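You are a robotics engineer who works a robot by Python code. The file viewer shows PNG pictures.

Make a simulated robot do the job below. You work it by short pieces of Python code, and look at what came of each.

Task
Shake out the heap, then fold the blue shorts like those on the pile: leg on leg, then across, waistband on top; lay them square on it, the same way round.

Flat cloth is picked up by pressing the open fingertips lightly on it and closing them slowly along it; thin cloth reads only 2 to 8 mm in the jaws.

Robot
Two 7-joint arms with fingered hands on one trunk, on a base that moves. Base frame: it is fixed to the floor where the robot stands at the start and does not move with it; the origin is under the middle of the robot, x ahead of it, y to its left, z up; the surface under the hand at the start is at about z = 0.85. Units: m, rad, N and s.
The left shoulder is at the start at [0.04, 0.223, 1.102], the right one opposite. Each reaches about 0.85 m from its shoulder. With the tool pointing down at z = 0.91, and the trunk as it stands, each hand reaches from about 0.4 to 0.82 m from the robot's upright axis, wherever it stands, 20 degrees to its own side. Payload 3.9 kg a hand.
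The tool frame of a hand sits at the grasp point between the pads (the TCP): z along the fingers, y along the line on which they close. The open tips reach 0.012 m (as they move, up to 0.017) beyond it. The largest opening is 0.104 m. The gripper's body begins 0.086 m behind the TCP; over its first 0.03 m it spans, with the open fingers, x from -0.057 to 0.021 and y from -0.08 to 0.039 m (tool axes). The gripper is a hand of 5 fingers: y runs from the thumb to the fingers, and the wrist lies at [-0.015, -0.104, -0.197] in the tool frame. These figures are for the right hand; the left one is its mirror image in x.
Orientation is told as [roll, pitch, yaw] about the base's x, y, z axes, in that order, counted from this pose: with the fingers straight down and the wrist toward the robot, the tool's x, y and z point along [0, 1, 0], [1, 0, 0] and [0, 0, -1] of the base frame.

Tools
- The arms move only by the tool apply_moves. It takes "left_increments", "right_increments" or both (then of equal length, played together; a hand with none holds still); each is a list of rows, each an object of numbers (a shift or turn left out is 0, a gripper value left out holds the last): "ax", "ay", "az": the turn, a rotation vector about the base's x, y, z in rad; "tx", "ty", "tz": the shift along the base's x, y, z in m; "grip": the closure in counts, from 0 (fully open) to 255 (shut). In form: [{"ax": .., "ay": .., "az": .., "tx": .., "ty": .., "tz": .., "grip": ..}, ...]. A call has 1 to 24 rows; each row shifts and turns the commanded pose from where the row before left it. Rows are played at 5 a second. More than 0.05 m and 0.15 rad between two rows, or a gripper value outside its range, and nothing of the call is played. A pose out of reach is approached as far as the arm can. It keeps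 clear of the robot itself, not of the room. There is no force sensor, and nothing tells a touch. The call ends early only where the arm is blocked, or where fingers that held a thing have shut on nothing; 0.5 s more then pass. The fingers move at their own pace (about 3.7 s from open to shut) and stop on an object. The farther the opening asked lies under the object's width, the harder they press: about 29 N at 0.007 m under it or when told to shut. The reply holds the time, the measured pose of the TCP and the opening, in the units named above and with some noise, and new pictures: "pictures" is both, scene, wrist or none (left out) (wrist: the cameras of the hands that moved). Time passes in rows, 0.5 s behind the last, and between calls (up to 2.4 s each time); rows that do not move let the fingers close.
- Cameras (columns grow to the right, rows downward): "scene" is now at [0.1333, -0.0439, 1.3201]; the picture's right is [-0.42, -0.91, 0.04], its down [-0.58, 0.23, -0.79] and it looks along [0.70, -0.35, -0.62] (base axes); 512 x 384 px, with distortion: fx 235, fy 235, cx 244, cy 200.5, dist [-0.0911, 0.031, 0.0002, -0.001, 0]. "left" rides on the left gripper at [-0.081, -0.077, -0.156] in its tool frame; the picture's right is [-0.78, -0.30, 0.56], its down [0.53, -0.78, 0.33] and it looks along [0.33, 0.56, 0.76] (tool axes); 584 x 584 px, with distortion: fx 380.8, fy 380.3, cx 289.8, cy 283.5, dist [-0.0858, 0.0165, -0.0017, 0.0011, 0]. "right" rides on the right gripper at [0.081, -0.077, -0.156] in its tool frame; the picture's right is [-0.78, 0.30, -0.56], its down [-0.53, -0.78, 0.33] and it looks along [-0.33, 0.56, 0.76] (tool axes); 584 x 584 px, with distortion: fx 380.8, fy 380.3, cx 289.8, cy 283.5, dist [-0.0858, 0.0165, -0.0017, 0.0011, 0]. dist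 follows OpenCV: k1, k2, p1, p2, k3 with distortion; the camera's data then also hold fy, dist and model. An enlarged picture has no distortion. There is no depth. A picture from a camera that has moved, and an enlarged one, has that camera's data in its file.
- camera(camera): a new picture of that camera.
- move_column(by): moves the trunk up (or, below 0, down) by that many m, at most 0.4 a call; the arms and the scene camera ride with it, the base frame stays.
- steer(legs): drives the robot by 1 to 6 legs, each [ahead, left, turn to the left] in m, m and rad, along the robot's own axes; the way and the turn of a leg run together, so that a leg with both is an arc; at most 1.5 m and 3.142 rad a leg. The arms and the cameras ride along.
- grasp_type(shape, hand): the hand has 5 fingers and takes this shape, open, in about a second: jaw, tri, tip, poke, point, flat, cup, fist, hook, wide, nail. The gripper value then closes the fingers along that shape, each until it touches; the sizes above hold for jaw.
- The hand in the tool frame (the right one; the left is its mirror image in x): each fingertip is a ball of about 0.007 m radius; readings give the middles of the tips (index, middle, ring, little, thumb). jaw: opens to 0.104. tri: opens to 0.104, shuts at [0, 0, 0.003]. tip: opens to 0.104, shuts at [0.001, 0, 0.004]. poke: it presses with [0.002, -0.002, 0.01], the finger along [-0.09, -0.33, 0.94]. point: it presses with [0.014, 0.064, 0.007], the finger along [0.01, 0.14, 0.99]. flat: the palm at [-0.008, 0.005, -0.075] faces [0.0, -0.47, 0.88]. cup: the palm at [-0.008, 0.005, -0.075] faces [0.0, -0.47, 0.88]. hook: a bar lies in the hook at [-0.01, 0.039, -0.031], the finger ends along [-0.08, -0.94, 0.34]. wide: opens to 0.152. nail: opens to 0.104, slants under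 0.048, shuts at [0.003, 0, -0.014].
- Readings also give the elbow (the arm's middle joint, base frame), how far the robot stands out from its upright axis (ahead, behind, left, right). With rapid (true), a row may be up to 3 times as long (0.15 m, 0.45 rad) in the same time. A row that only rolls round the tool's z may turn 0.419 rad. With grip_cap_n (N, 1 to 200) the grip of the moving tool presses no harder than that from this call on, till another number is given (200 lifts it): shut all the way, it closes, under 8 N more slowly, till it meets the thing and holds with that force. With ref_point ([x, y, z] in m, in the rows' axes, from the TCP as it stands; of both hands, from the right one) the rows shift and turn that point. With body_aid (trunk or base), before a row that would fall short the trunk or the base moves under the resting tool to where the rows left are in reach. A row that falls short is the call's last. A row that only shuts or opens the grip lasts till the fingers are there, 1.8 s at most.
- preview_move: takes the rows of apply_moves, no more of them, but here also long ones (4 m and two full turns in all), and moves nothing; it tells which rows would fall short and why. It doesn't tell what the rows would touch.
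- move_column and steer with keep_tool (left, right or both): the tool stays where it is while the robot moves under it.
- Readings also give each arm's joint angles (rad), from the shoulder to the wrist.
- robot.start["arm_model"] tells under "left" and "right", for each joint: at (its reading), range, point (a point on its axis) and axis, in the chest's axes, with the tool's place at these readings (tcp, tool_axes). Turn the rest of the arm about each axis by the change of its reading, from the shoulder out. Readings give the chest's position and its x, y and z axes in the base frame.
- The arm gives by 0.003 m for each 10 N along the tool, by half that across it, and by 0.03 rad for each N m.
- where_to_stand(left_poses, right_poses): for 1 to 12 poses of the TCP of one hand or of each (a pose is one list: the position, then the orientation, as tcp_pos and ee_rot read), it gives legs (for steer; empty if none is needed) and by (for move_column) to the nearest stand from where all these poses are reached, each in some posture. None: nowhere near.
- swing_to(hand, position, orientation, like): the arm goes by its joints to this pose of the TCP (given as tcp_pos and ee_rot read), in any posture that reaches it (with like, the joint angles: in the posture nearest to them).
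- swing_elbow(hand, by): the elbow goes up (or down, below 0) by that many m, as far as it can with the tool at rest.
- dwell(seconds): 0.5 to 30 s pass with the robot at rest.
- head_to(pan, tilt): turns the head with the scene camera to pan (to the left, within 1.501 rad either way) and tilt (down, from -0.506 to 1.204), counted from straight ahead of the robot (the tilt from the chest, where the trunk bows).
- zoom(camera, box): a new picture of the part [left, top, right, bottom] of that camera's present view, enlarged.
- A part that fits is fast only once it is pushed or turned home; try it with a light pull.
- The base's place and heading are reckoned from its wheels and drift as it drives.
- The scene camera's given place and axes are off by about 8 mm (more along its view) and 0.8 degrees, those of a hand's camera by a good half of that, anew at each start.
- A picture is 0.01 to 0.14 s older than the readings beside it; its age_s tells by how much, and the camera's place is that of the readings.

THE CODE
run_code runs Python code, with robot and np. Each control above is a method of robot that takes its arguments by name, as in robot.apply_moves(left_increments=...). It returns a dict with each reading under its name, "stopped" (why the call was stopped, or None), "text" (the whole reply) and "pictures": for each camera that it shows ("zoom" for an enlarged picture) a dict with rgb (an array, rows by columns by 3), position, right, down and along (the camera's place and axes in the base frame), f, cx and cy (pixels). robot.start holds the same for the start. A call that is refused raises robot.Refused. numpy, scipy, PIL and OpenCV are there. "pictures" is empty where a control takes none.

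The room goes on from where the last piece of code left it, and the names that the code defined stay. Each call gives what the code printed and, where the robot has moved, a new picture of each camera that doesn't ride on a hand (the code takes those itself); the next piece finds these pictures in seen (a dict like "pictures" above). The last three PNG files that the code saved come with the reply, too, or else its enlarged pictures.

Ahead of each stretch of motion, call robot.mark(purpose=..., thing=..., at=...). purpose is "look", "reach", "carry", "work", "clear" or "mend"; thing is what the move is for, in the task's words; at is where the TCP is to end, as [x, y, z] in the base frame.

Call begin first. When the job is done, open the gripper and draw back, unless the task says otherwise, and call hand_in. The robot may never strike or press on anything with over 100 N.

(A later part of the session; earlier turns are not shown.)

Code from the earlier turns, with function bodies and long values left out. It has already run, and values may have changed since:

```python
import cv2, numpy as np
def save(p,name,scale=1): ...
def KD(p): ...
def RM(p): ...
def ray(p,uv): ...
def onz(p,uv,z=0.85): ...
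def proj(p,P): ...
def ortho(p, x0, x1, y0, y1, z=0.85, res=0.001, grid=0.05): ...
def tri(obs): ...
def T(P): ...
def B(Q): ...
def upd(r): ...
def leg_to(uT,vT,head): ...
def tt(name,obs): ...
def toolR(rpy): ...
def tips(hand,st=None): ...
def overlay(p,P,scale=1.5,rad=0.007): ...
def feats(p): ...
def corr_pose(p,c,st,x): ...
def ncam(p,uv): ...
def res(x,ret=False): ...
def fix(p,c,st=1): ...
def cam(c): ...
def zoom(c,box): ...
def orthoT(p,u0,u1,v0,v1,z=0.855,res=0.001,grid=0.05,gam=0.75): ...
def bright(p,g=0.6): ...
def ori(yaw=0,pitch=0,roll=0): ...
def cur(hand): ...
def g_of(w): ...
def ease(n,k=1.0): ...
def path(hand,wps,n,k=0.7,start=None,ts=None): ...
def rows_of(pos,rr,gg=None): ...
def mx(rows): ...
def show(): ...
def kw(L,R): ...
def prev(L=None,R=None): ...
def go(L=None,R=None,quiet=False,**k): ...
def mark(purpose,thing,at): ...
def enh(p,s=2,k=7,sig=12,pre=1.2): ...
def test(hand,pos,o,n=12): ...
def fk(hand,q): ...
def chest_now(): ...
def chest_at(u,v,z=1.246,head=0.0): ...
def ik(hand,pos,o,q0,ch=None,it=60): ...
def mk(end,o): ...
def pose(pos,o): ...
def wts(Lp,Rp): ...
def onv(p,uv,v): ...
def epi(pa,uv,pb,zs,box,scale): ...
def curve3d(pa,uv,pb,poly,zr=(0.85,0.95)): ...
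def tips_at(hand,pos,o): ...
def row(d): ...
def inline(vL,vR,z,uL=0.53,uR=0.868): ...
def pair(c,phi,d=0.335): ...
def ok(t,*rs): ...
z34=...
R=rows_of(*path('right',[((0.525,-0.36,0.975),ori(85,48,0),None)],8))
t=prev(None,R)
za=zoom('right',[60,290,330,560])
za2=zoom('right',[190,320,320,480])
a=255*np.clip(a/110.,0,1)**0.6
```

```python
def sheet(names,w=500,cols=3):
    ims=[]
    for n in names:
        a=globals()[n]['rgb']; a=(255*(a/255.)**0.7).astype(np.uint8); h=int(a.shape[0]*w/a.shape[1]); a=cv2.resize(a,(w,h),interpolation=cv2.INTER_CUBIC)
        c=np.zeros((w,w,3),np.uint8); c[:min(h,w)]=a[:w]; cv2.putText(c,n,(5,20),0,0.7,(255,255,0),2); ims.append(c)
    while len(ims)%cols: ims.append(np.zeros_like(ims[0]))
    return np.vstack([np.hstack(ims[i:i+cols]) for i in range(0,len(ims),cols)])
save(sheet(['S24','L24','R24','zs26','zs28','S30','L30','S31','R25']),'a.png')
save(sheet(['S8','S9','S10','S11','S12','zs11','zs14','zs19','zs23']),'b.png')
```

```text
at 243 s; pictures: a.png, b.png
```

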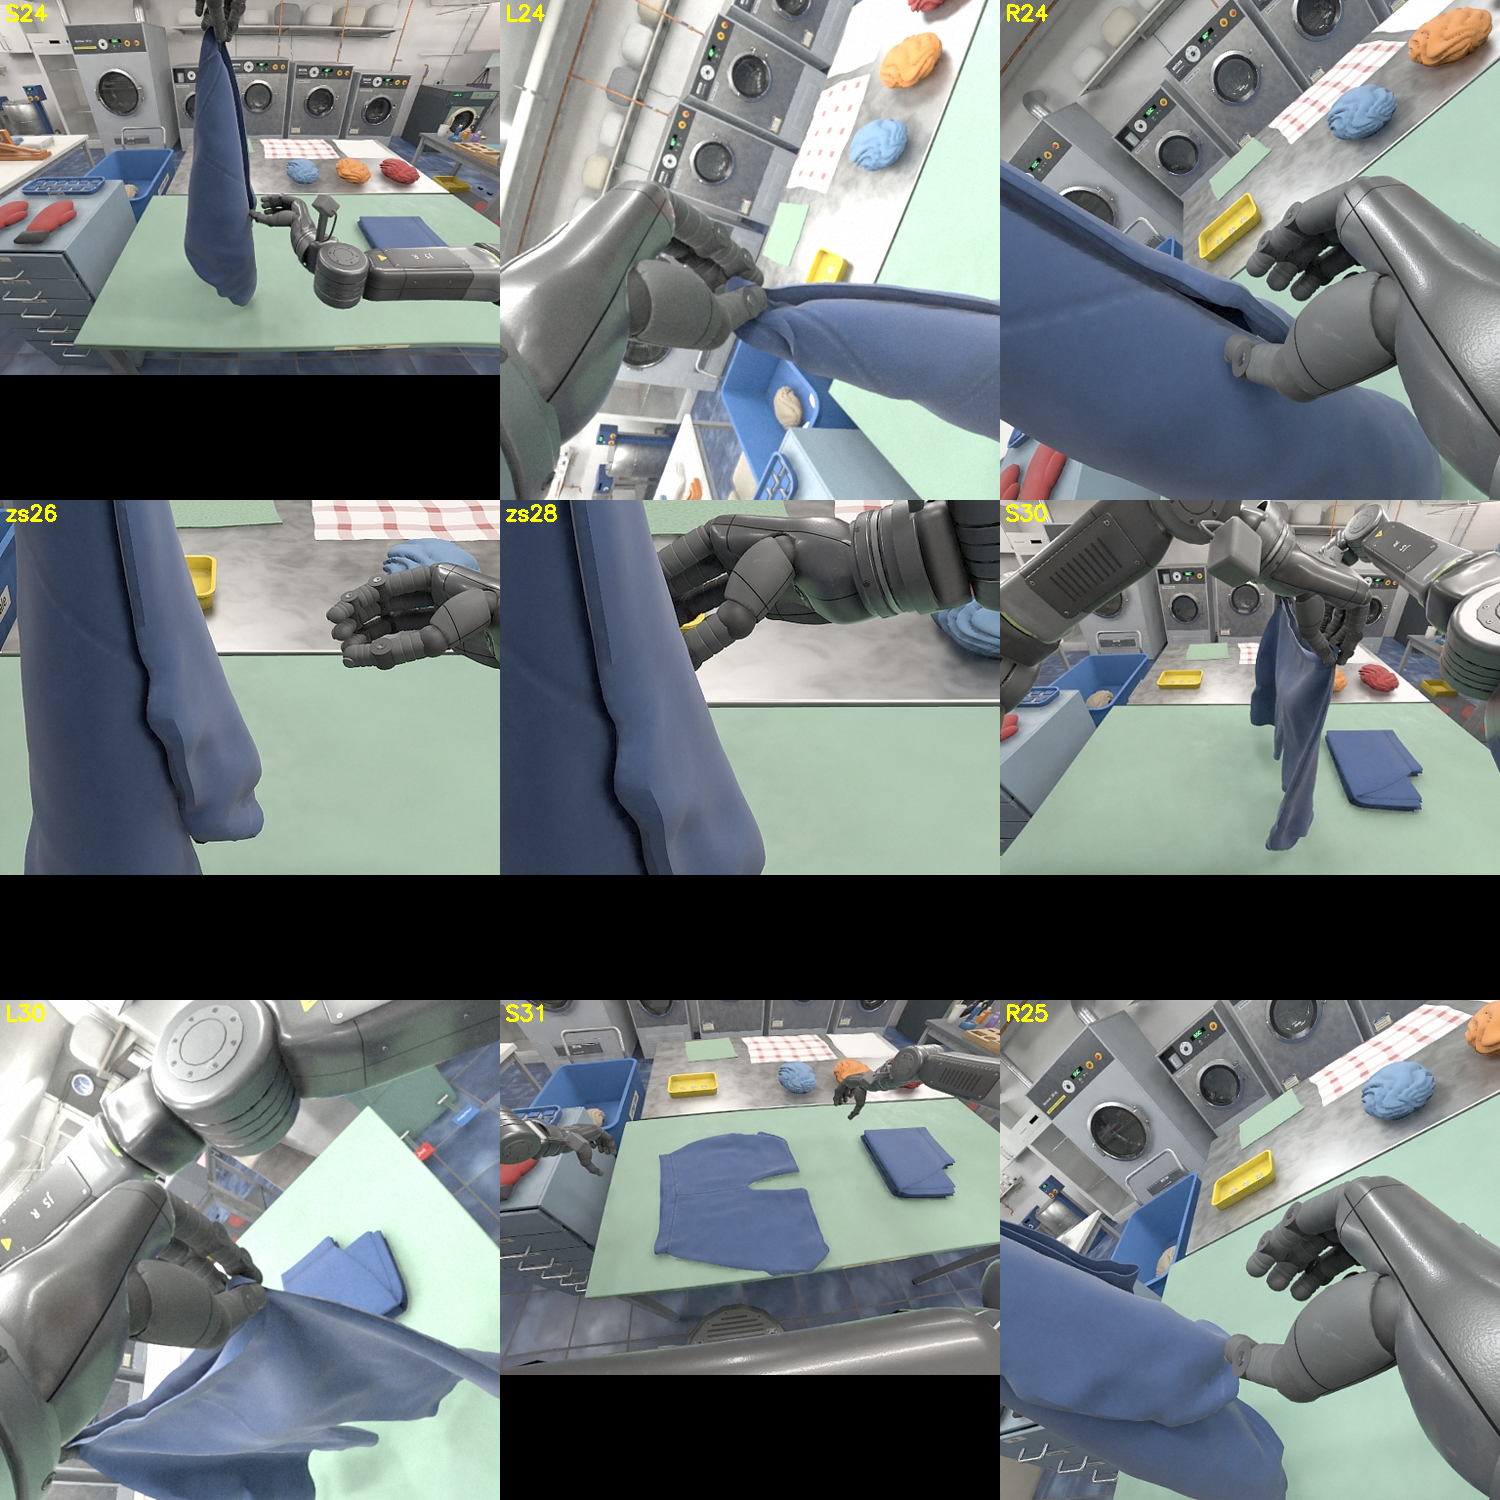

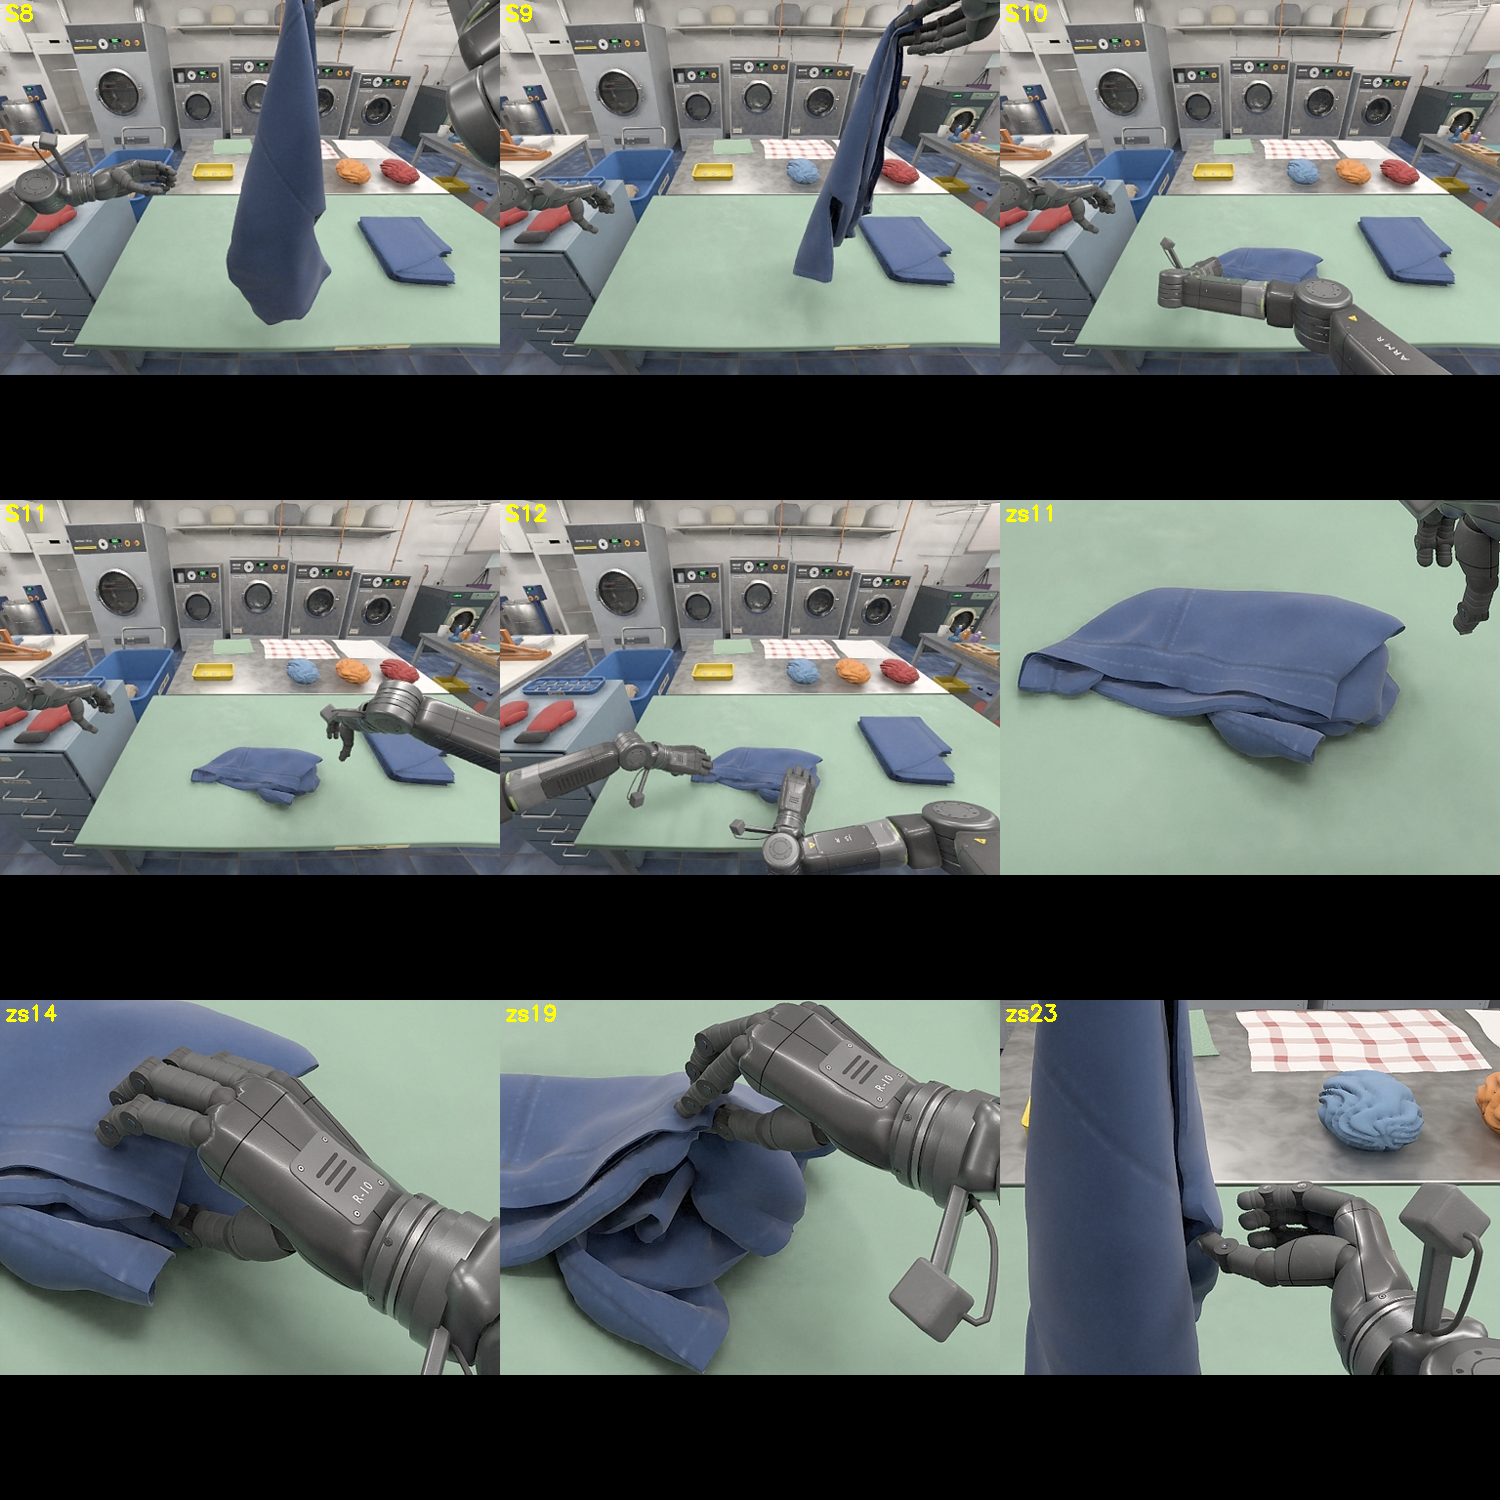

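```python
def crop(n,box,w=500):
    a=globals()[n]['rgb'][box[1]:box[3],box[0]:box[2]]
    a=enh(cv2.resize(np.ascontiguousarray(a),(w,w),interpolation=cv2.INTER_CUBIC),1,k=4,sig=30,pre=2); cv2.putText(a,n,(5,20),0,0.7,(255,255,0),2); return a
ims=[crop('S8',(225,235,345,355)),crop('S24',(180,220,280,320)),crop('S30',(255,280,335,360)),crop('S9',(280,190,390,300)),crop('L30',(384,330,584,530)),crop('R24',(384,384,584,584))]
save(np.vstack([np.hstack(ims[:3]),np.hstack(ims[3:])]),'a.png')
save(sheet(['zh','zh2','zs4','zb4','zc4','zd4','zs5','zs6','zs7']),'b.png')
save(sheet(['zs7b','zs7c','L7','R7','L8','R8','R9','L5','R5']),'c.png')
```

```text
at 243 s; pictures: a.png, b.png, c.png
```

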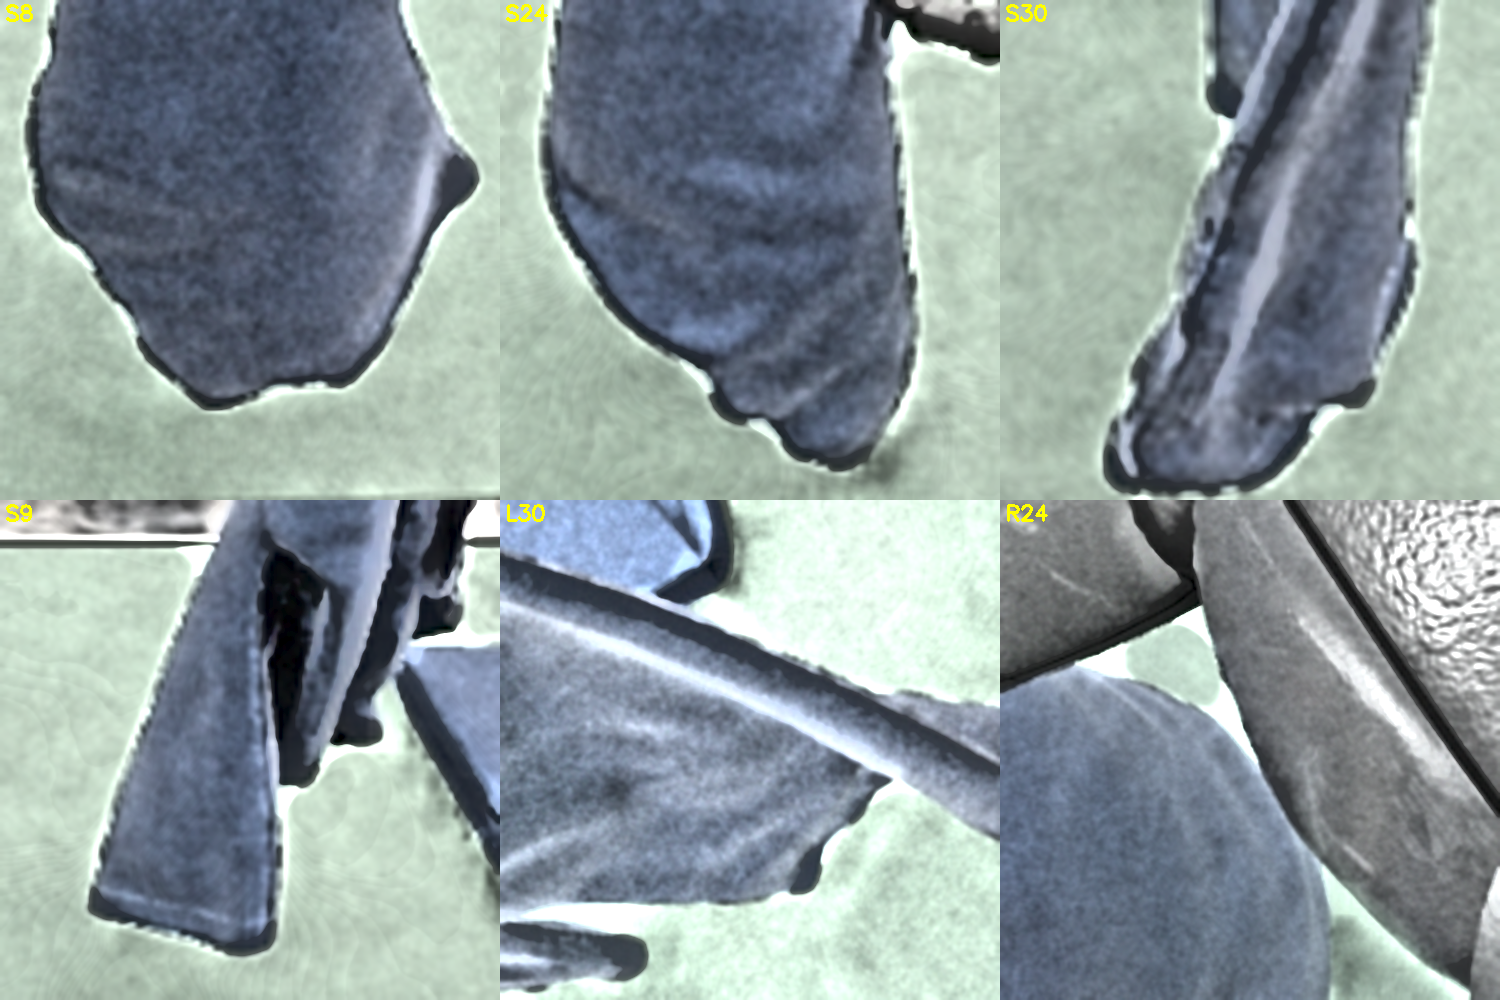

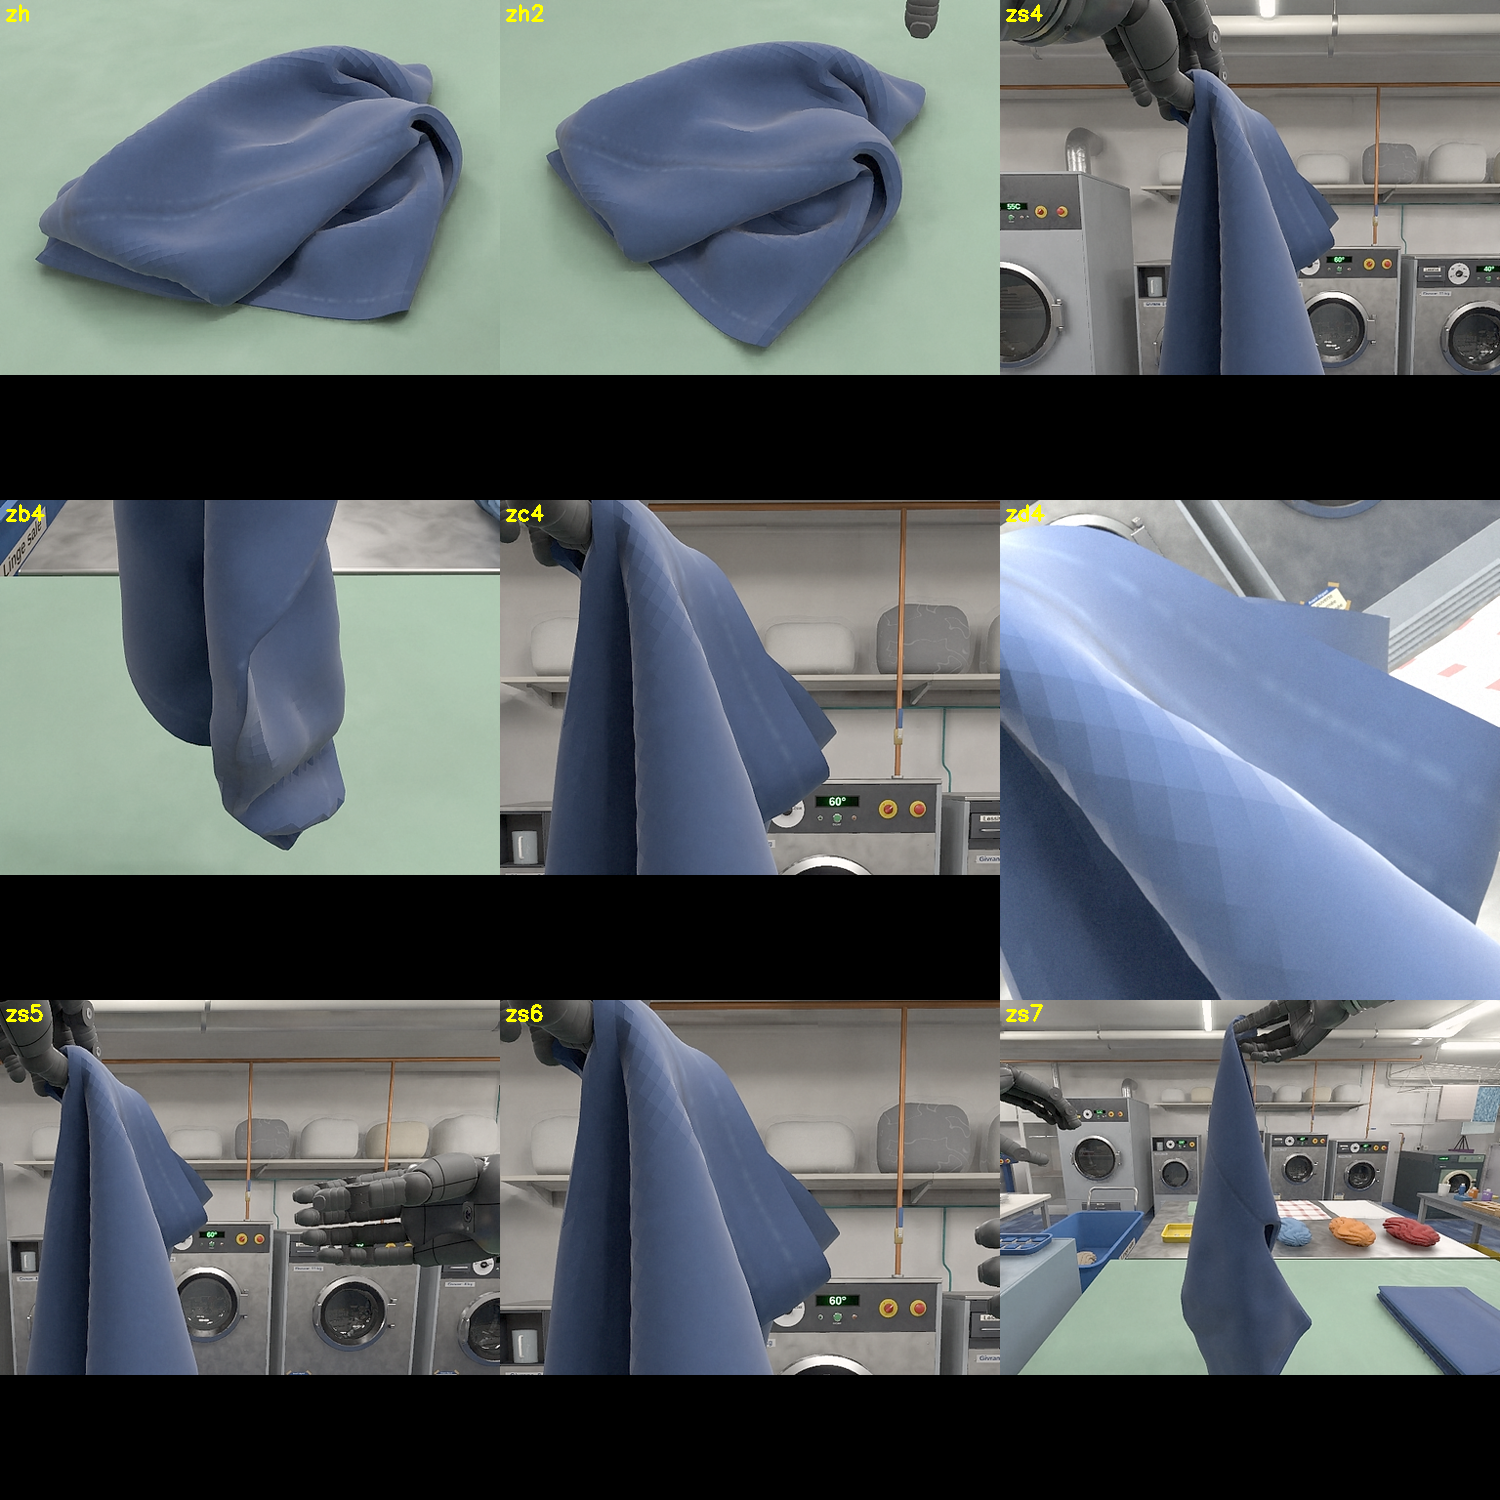

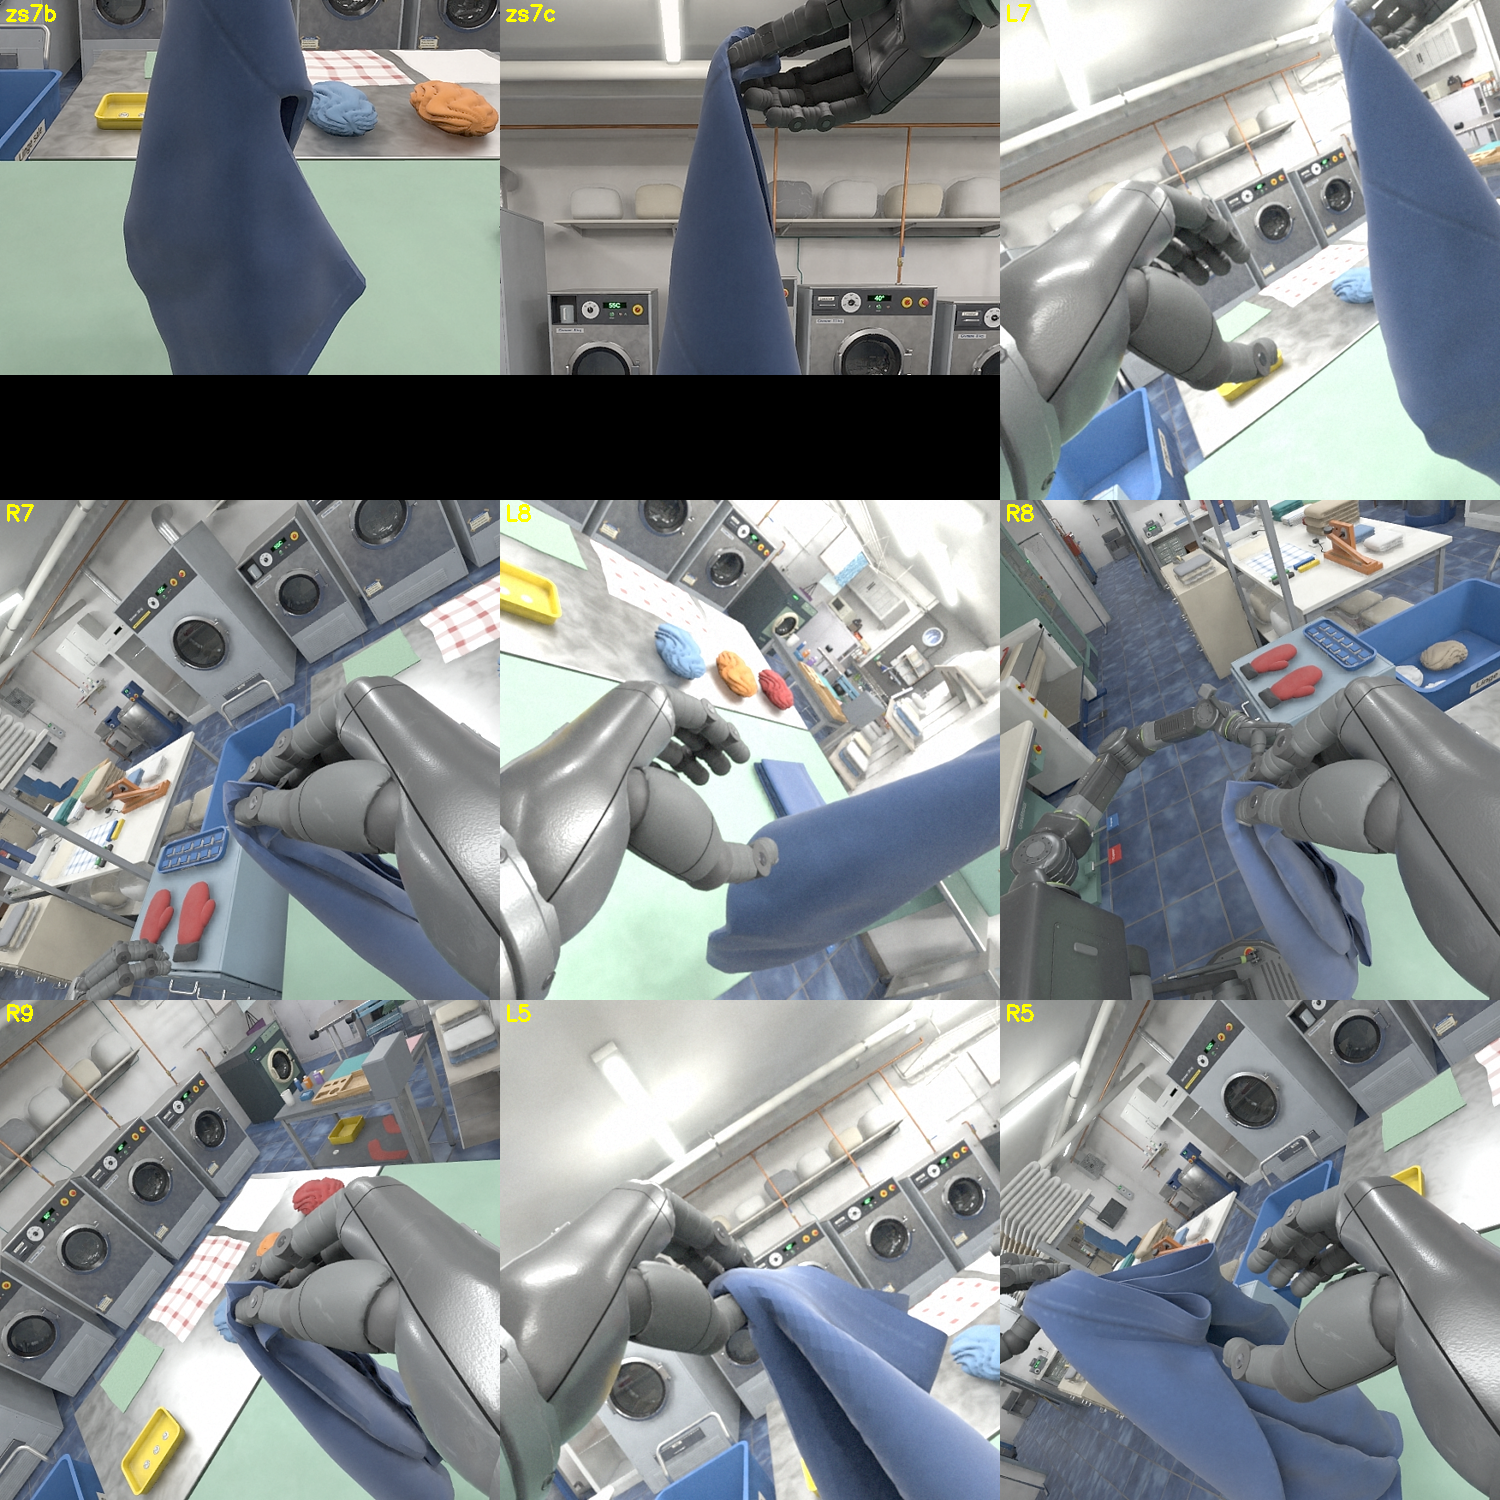

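```python
mark('work','blue shorts, near hem corner',(0.44,-0.352,0.868))
R=rows_of(*path('right',[((0.475,-0.355,0.955),ori(85,25,0),None),((0.438,-0.35,0.915),ori(85,10,0),None),((0.438,-0.35,0.868),ori(85,8,0),None)],11))
t=prev(None,R)
if ok(t,R):
    go(None,R)
    r_=cam('right'); save(enh(r_,1.5,k=4),'r.png')
    z2=zoom('scene',[230,170,400,330]); save(enh(z2,1.5,k=3),'z2.png')
```

```text
every row is in reach [(np.float64(0.0229), np.float64(0.102))]
left [0.695  0.1463 1.0417] yaw -15.1 pitch 5.2 roll 0.0 w 0.0504 q [1.356, 1.192, -1.381, 1.984, 1.075, -0.969, 0.649] elb [0.3534 0.3915 1.224 ]
right [ 0.4373 -0.3497  0.8683] yaw 84.7 pitch 7.8 roll 0.0 w 0.0 q [0.145, 1.384, -0.808, 2.182, 1.778, -0.658, -1.162] elb [ 0.2423 -0.6706  1.178 ]
base [ 0.2098 -0.1269] 0.005 chest [ 0.1767 -0.1286  1.2502] [-0.364, 0.028] stopped None t 246.0
at 246 s; pictures: scene, r.png, z2.png
```

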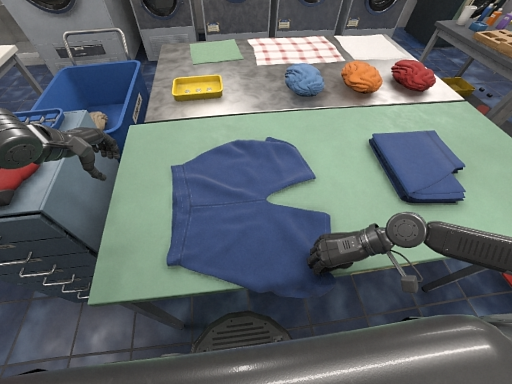

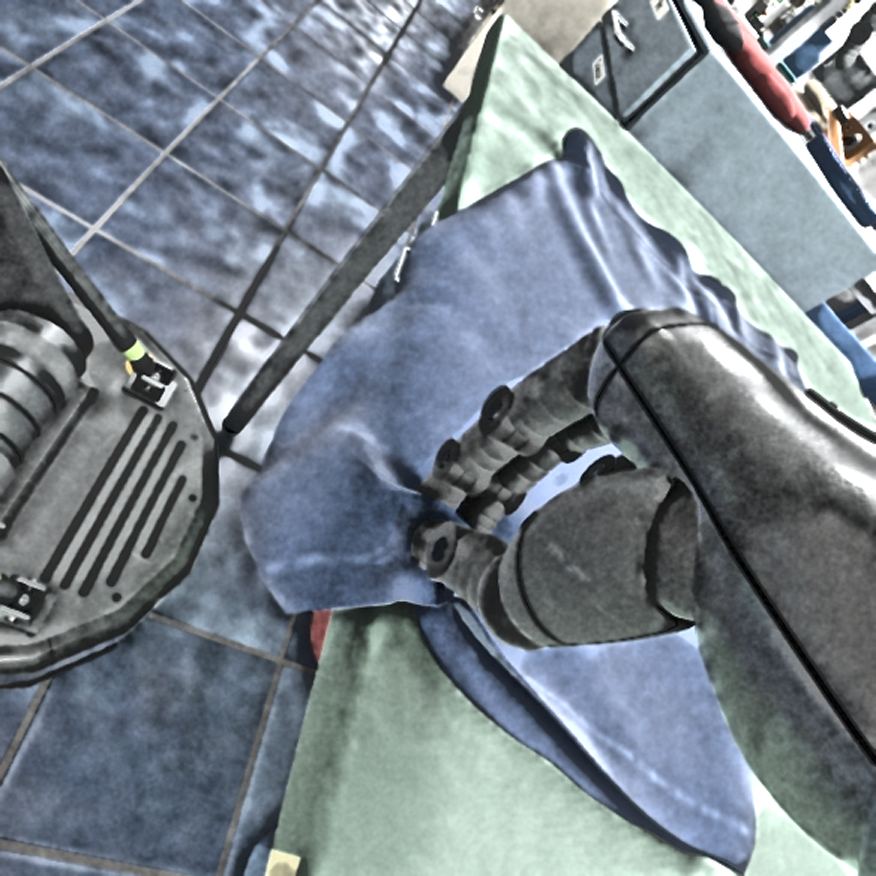

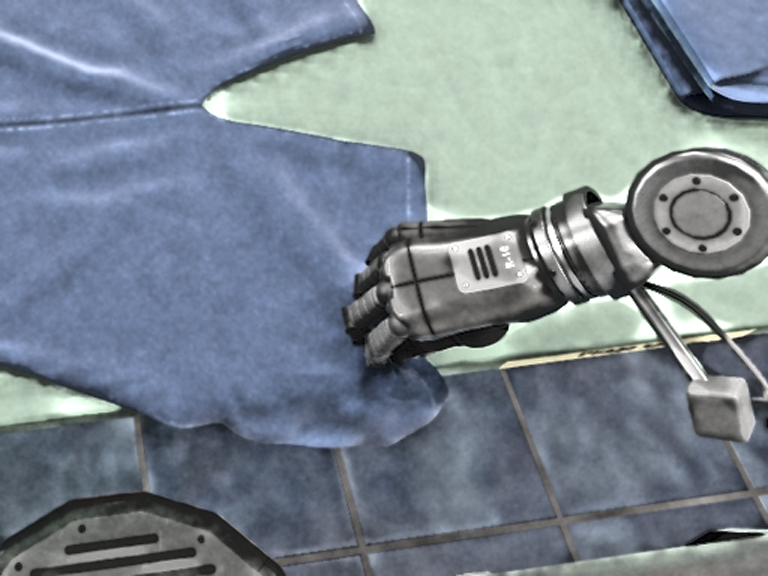

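```python
mark('work','blue shorts, near hem corner',(0.515,-0.352,0.866))
R=rows_of(*path('right',[((0.485,-0.35,0.866),ori(85,8,0),None)],5))
t=prev(None,R)
if ok(t,R):
    go(None,R)
    r_=cam('right'); save(enh(r_,1.5,k=4),'r.png')
    z2=zoom('scene',[230,170,400,330]); save(enh(z2,1.5,k=3),'z2.png')
```

```text
every row is in reach [(np.float64(0.0132), np.float64(0.002))]
left [0.6951 0.1463 1.0416] yaw -15.1 pitch 5.2 roll 0.0 w 0.0504 q [1.356, 1.192, -1.381, 1.984, 1.075, -0.969, 0.649] elb [0.3534 0.3915 1.224 ]
right [ 0.485  -0.3494  0.8666] yaw 85.3 pitch 7.9 roll 0.2 w 0.0 q [0.26, 1.246, -0.78, 2.044, 1.778, -0.824, -1.154] elb [ 0.2615 -0.657   1.14  ]
base [ 0.2098 -0.1269] 0.005 chest [ 0.1768 -0.1286  1.2502] [-0.364, 0.028] stopped None t 247.5
at 248 s; pictures: scene, r.png, z2.png
```

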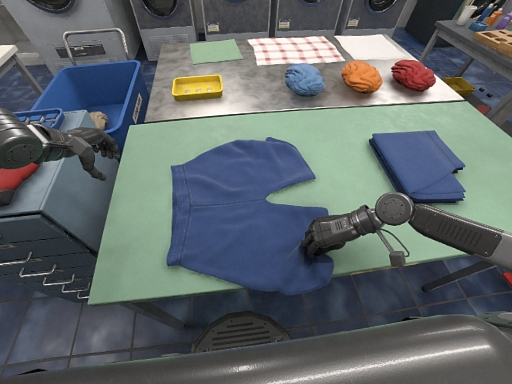

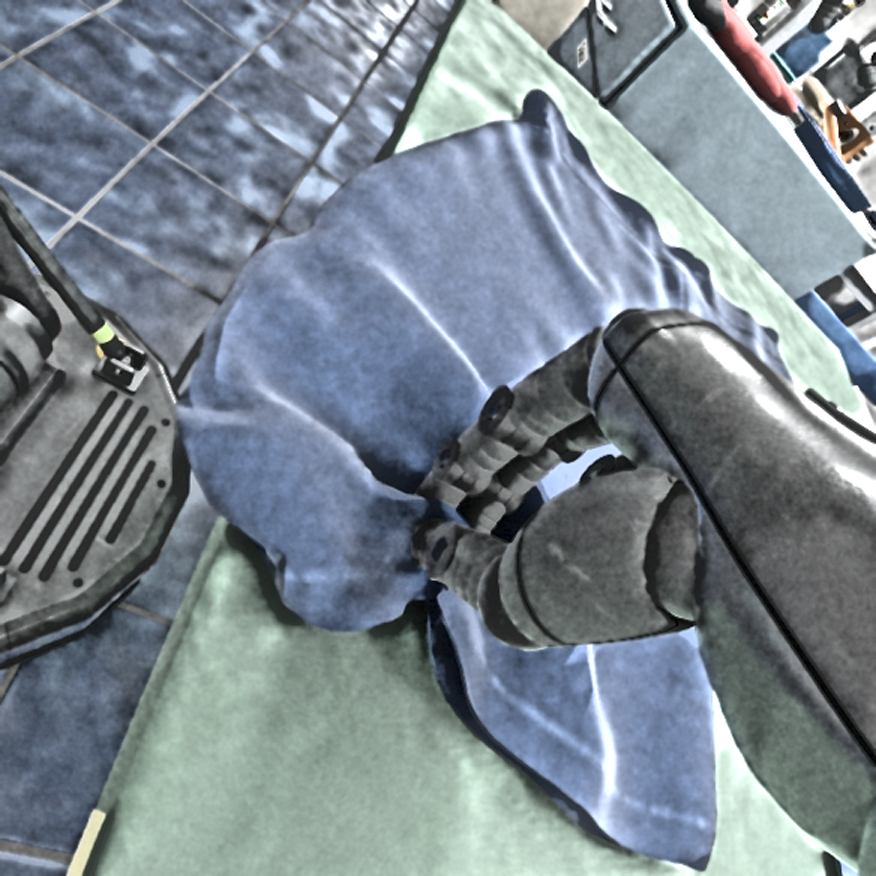

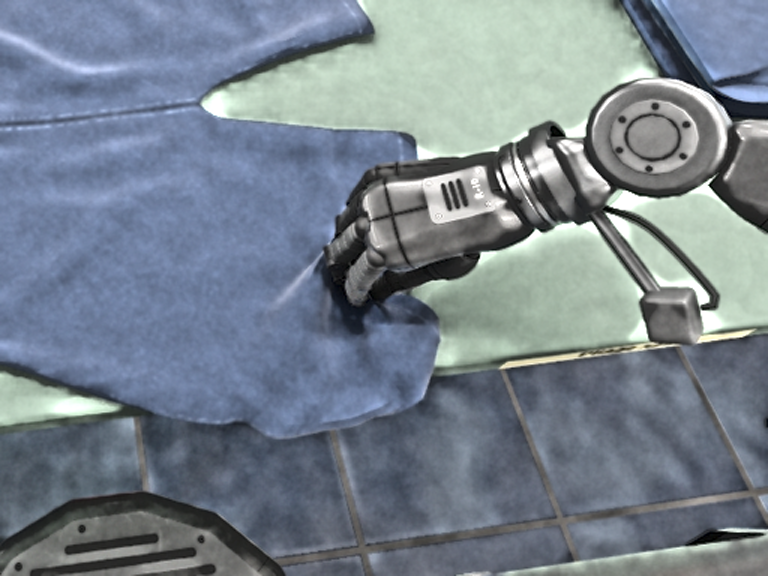

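```python
R=rows_of(*path('right',[((0.54,-0.36,0.866),ori(85,8,0),None)],5))
t=prev(None,R)
if ok(t,R):
    go(None,R)
    r_=cam('right'); save(enh(r_,1.5,k=4),'r.png')
    z2=zoom('scene',[230,170,400,330]); save(enh(z2,1.5,k=3),'z2.png')
    za=zoom('right',[60,200,330,470]); save(enh(za,1.7,k=4),'z.png')
```

```text
every row is in reach [(np.float64(0.0155), np.float64(0.002))]
left [0.6951 0.1465 1.0415] yaw -15.1 pitch 5.2 roll 0.0 w 0.0504 q [1.356, 1.192, -1.381, 1.984, 1.075, -0.969, 0.649] elb [0.3534 0.3915 1.224 ]
right [ 0.5408 -0.3601  0.8663] yaw 84.8 pitch 8.1 roll 0.1 w 0.0 q [0.38, 1.122, -0.761, 1.857, 1.801, -0.972, -1.192] elb [ 0.2881 -0.6404  1.112 ]
base [ 0.2099 -0.1269] 0.005 chest [ 0.177  -0.1284  1.2502] [-0.364, 0.028] stopped None t 248.9
at 249 s; pictures: scene, r.png, z2.png, z.png
```

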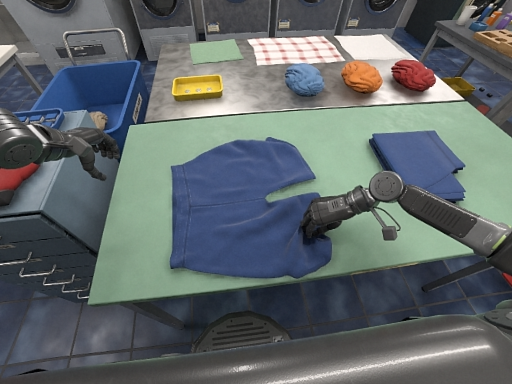

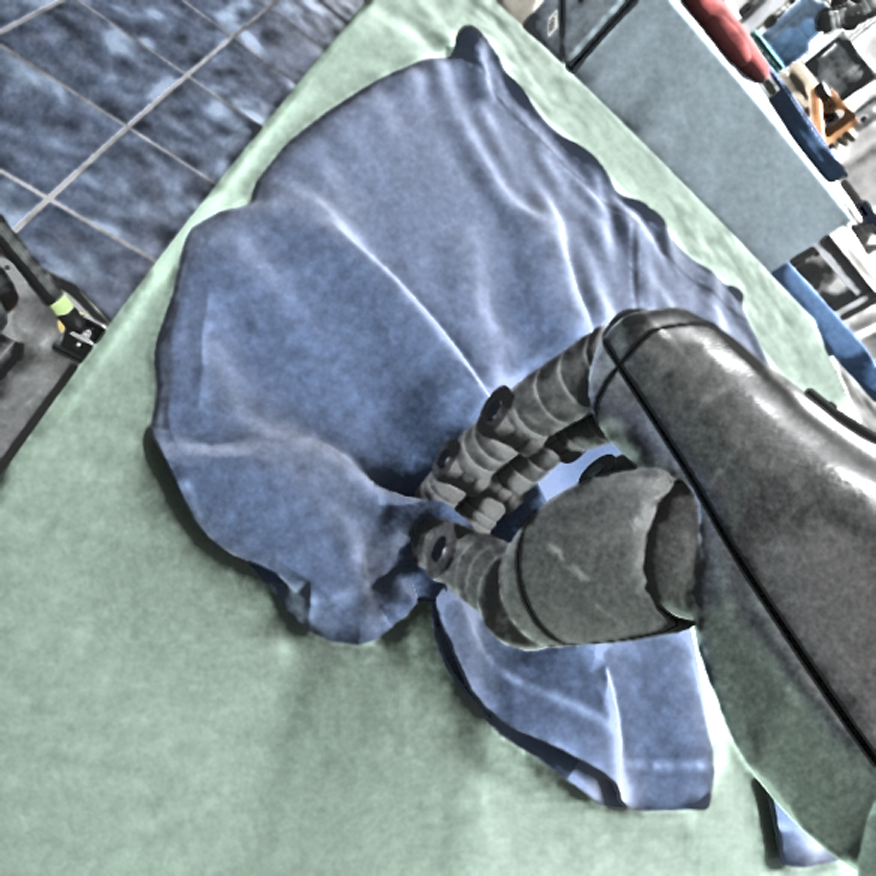

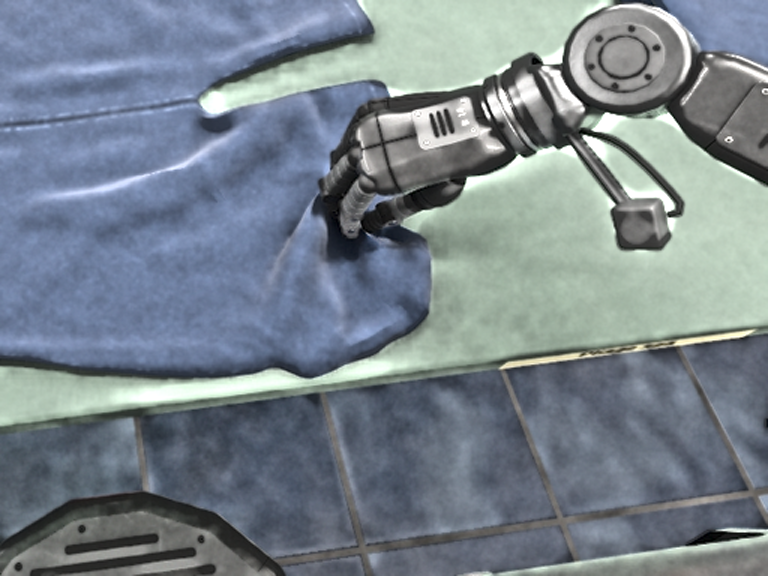

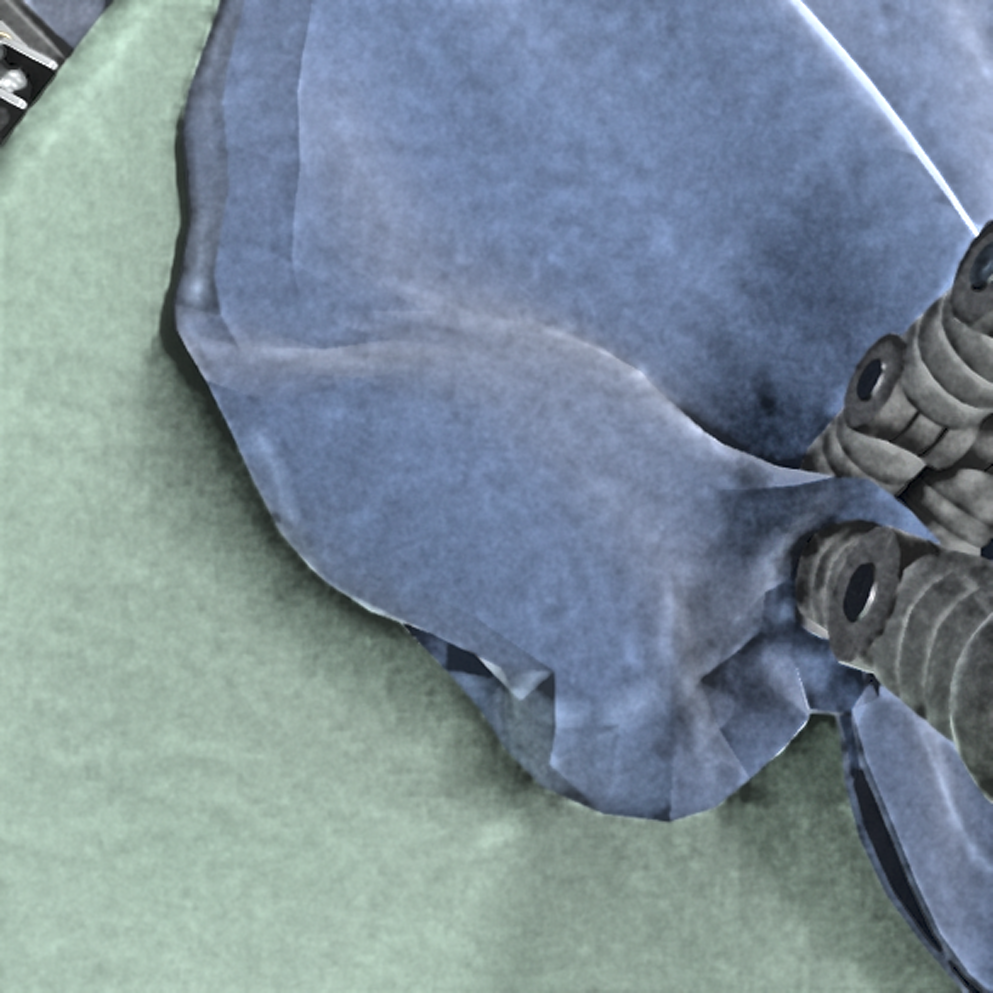

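```python
for p,o in [((0.505,-0.37,0.86),ori(-85,4,0)),((0.505,-0.37,0.86),ori(-70,4,0)),((0.52,-0.35,0.99),ori(-85,4,0)),((0.52,-0.35,0.99),ori(-85,50,0))]:
    print('L',p,test('left',p,o,20))
for p,o in [((0.47,-0.47,0.90),ori(85,60,0)),((0.47,-0.47,0.92),ori(85,75,0)),((0.47,-0.47,0.93),ori(70,75,0)),((0.47,-0.47,0.93),ori(60,80,0))]:
    print('R',p,test('right',p,o,14))
```

```text
L (0.505, -0.37, 0.86) every row is in reach
L (0.505, -0.37, 0.86) every row is in reach
L (0.52, -0.35, 0.99) every row is in reach
L (0.52, -0.35, 0.99) every row is in reach
R (0.47, -0.47, 0.9) every row is in reach
R (0.47, -0.47, 0.92) every row is in reach
R (0.47, -0.47, 0.93) every row is in reach
R (0.47, -0.47, 0.93) every row is in reach
at 249 s; pictures: scene
```

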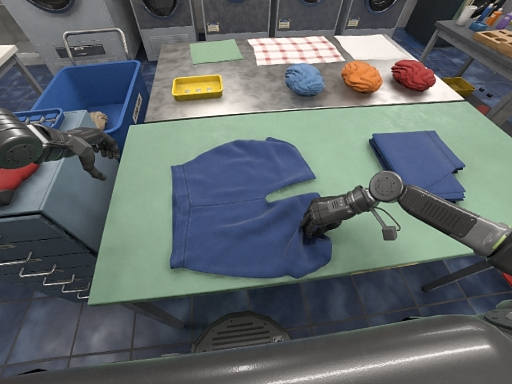

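```python
mark('clear','blue shorts, near hem',(0.50,-0.49,0.91))
R=rows_of(*path('right',[((0.52,-0.368,0.878),ori(85,8,0),None),((0.503,-0.378,0.870),ori(85,8,0),None)],4))
R+=[dict(grip=g_of(0.04))]
t=prev(None,R)
if ok(t,R):
    go(None,R,quiet=True)
    mark('reach','blue shorts, near hem',(0.51,-0.33,0.93))
    R=rows_of(*path('right',[((0.503,-0.39,0.905),ori(85,12,0),None),((0.50,-0.50,0.915),ori(85,50,0),None)],14))
    L=rows_of(*path('left',[((0.58,-0.12,1.0),ori(-55,4,0),None),((0.51,-0.31,0.935),ori(-85,4,0),g_of(0.055))],14,k=0.5))
    t=prev(L,R)
    if ok(t,L,R):
        go(L,R)
        r_=cam('right'); save(enh(r_,1.5,k=4),'r.png')
        l_=cam('left'); save(enh(l_,1.5,k=4),'l.png')
        z2=zoom('scene',[230,170,400,330]); save(enh(z2,1.5,k=3),'z2.png')
```

```text
every row is in reach [(np.float64(0.0143), np.float64(0.002))]
every row is in reach [(np.float64(0.0459), np.float64(0.11)), (np.float64(0.0151), np.float64(0.077))]
left [ 0.5105 -0.3104  0.935 ] yaw -85.0 pitch 4.2 roll 0.1 w 0.0531 q [1.237, 0.119, -1.634, 1.773, 1.054, -0.836, 0.253] elb [0.5253 0.1135 1.141 ]
right [ 0.5002 -0.5007  0.9141] yaw 85.1 pitch 50.1 roll -0.1 w 0.0399 q [0.024, 1.14, -0.394, 1.203, 2.733, -1.646, -2.056] elb [ 0.2394 -0.6458  1.107 ]
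base [ 0.2099 -0.1269] 0.005 chest [ 0.1773 -0.1314  1.2498] [-0.364, 0.028] stopped None t 254.7
at 255 s; pictures: scene, r.png, l.png, z2.png
```

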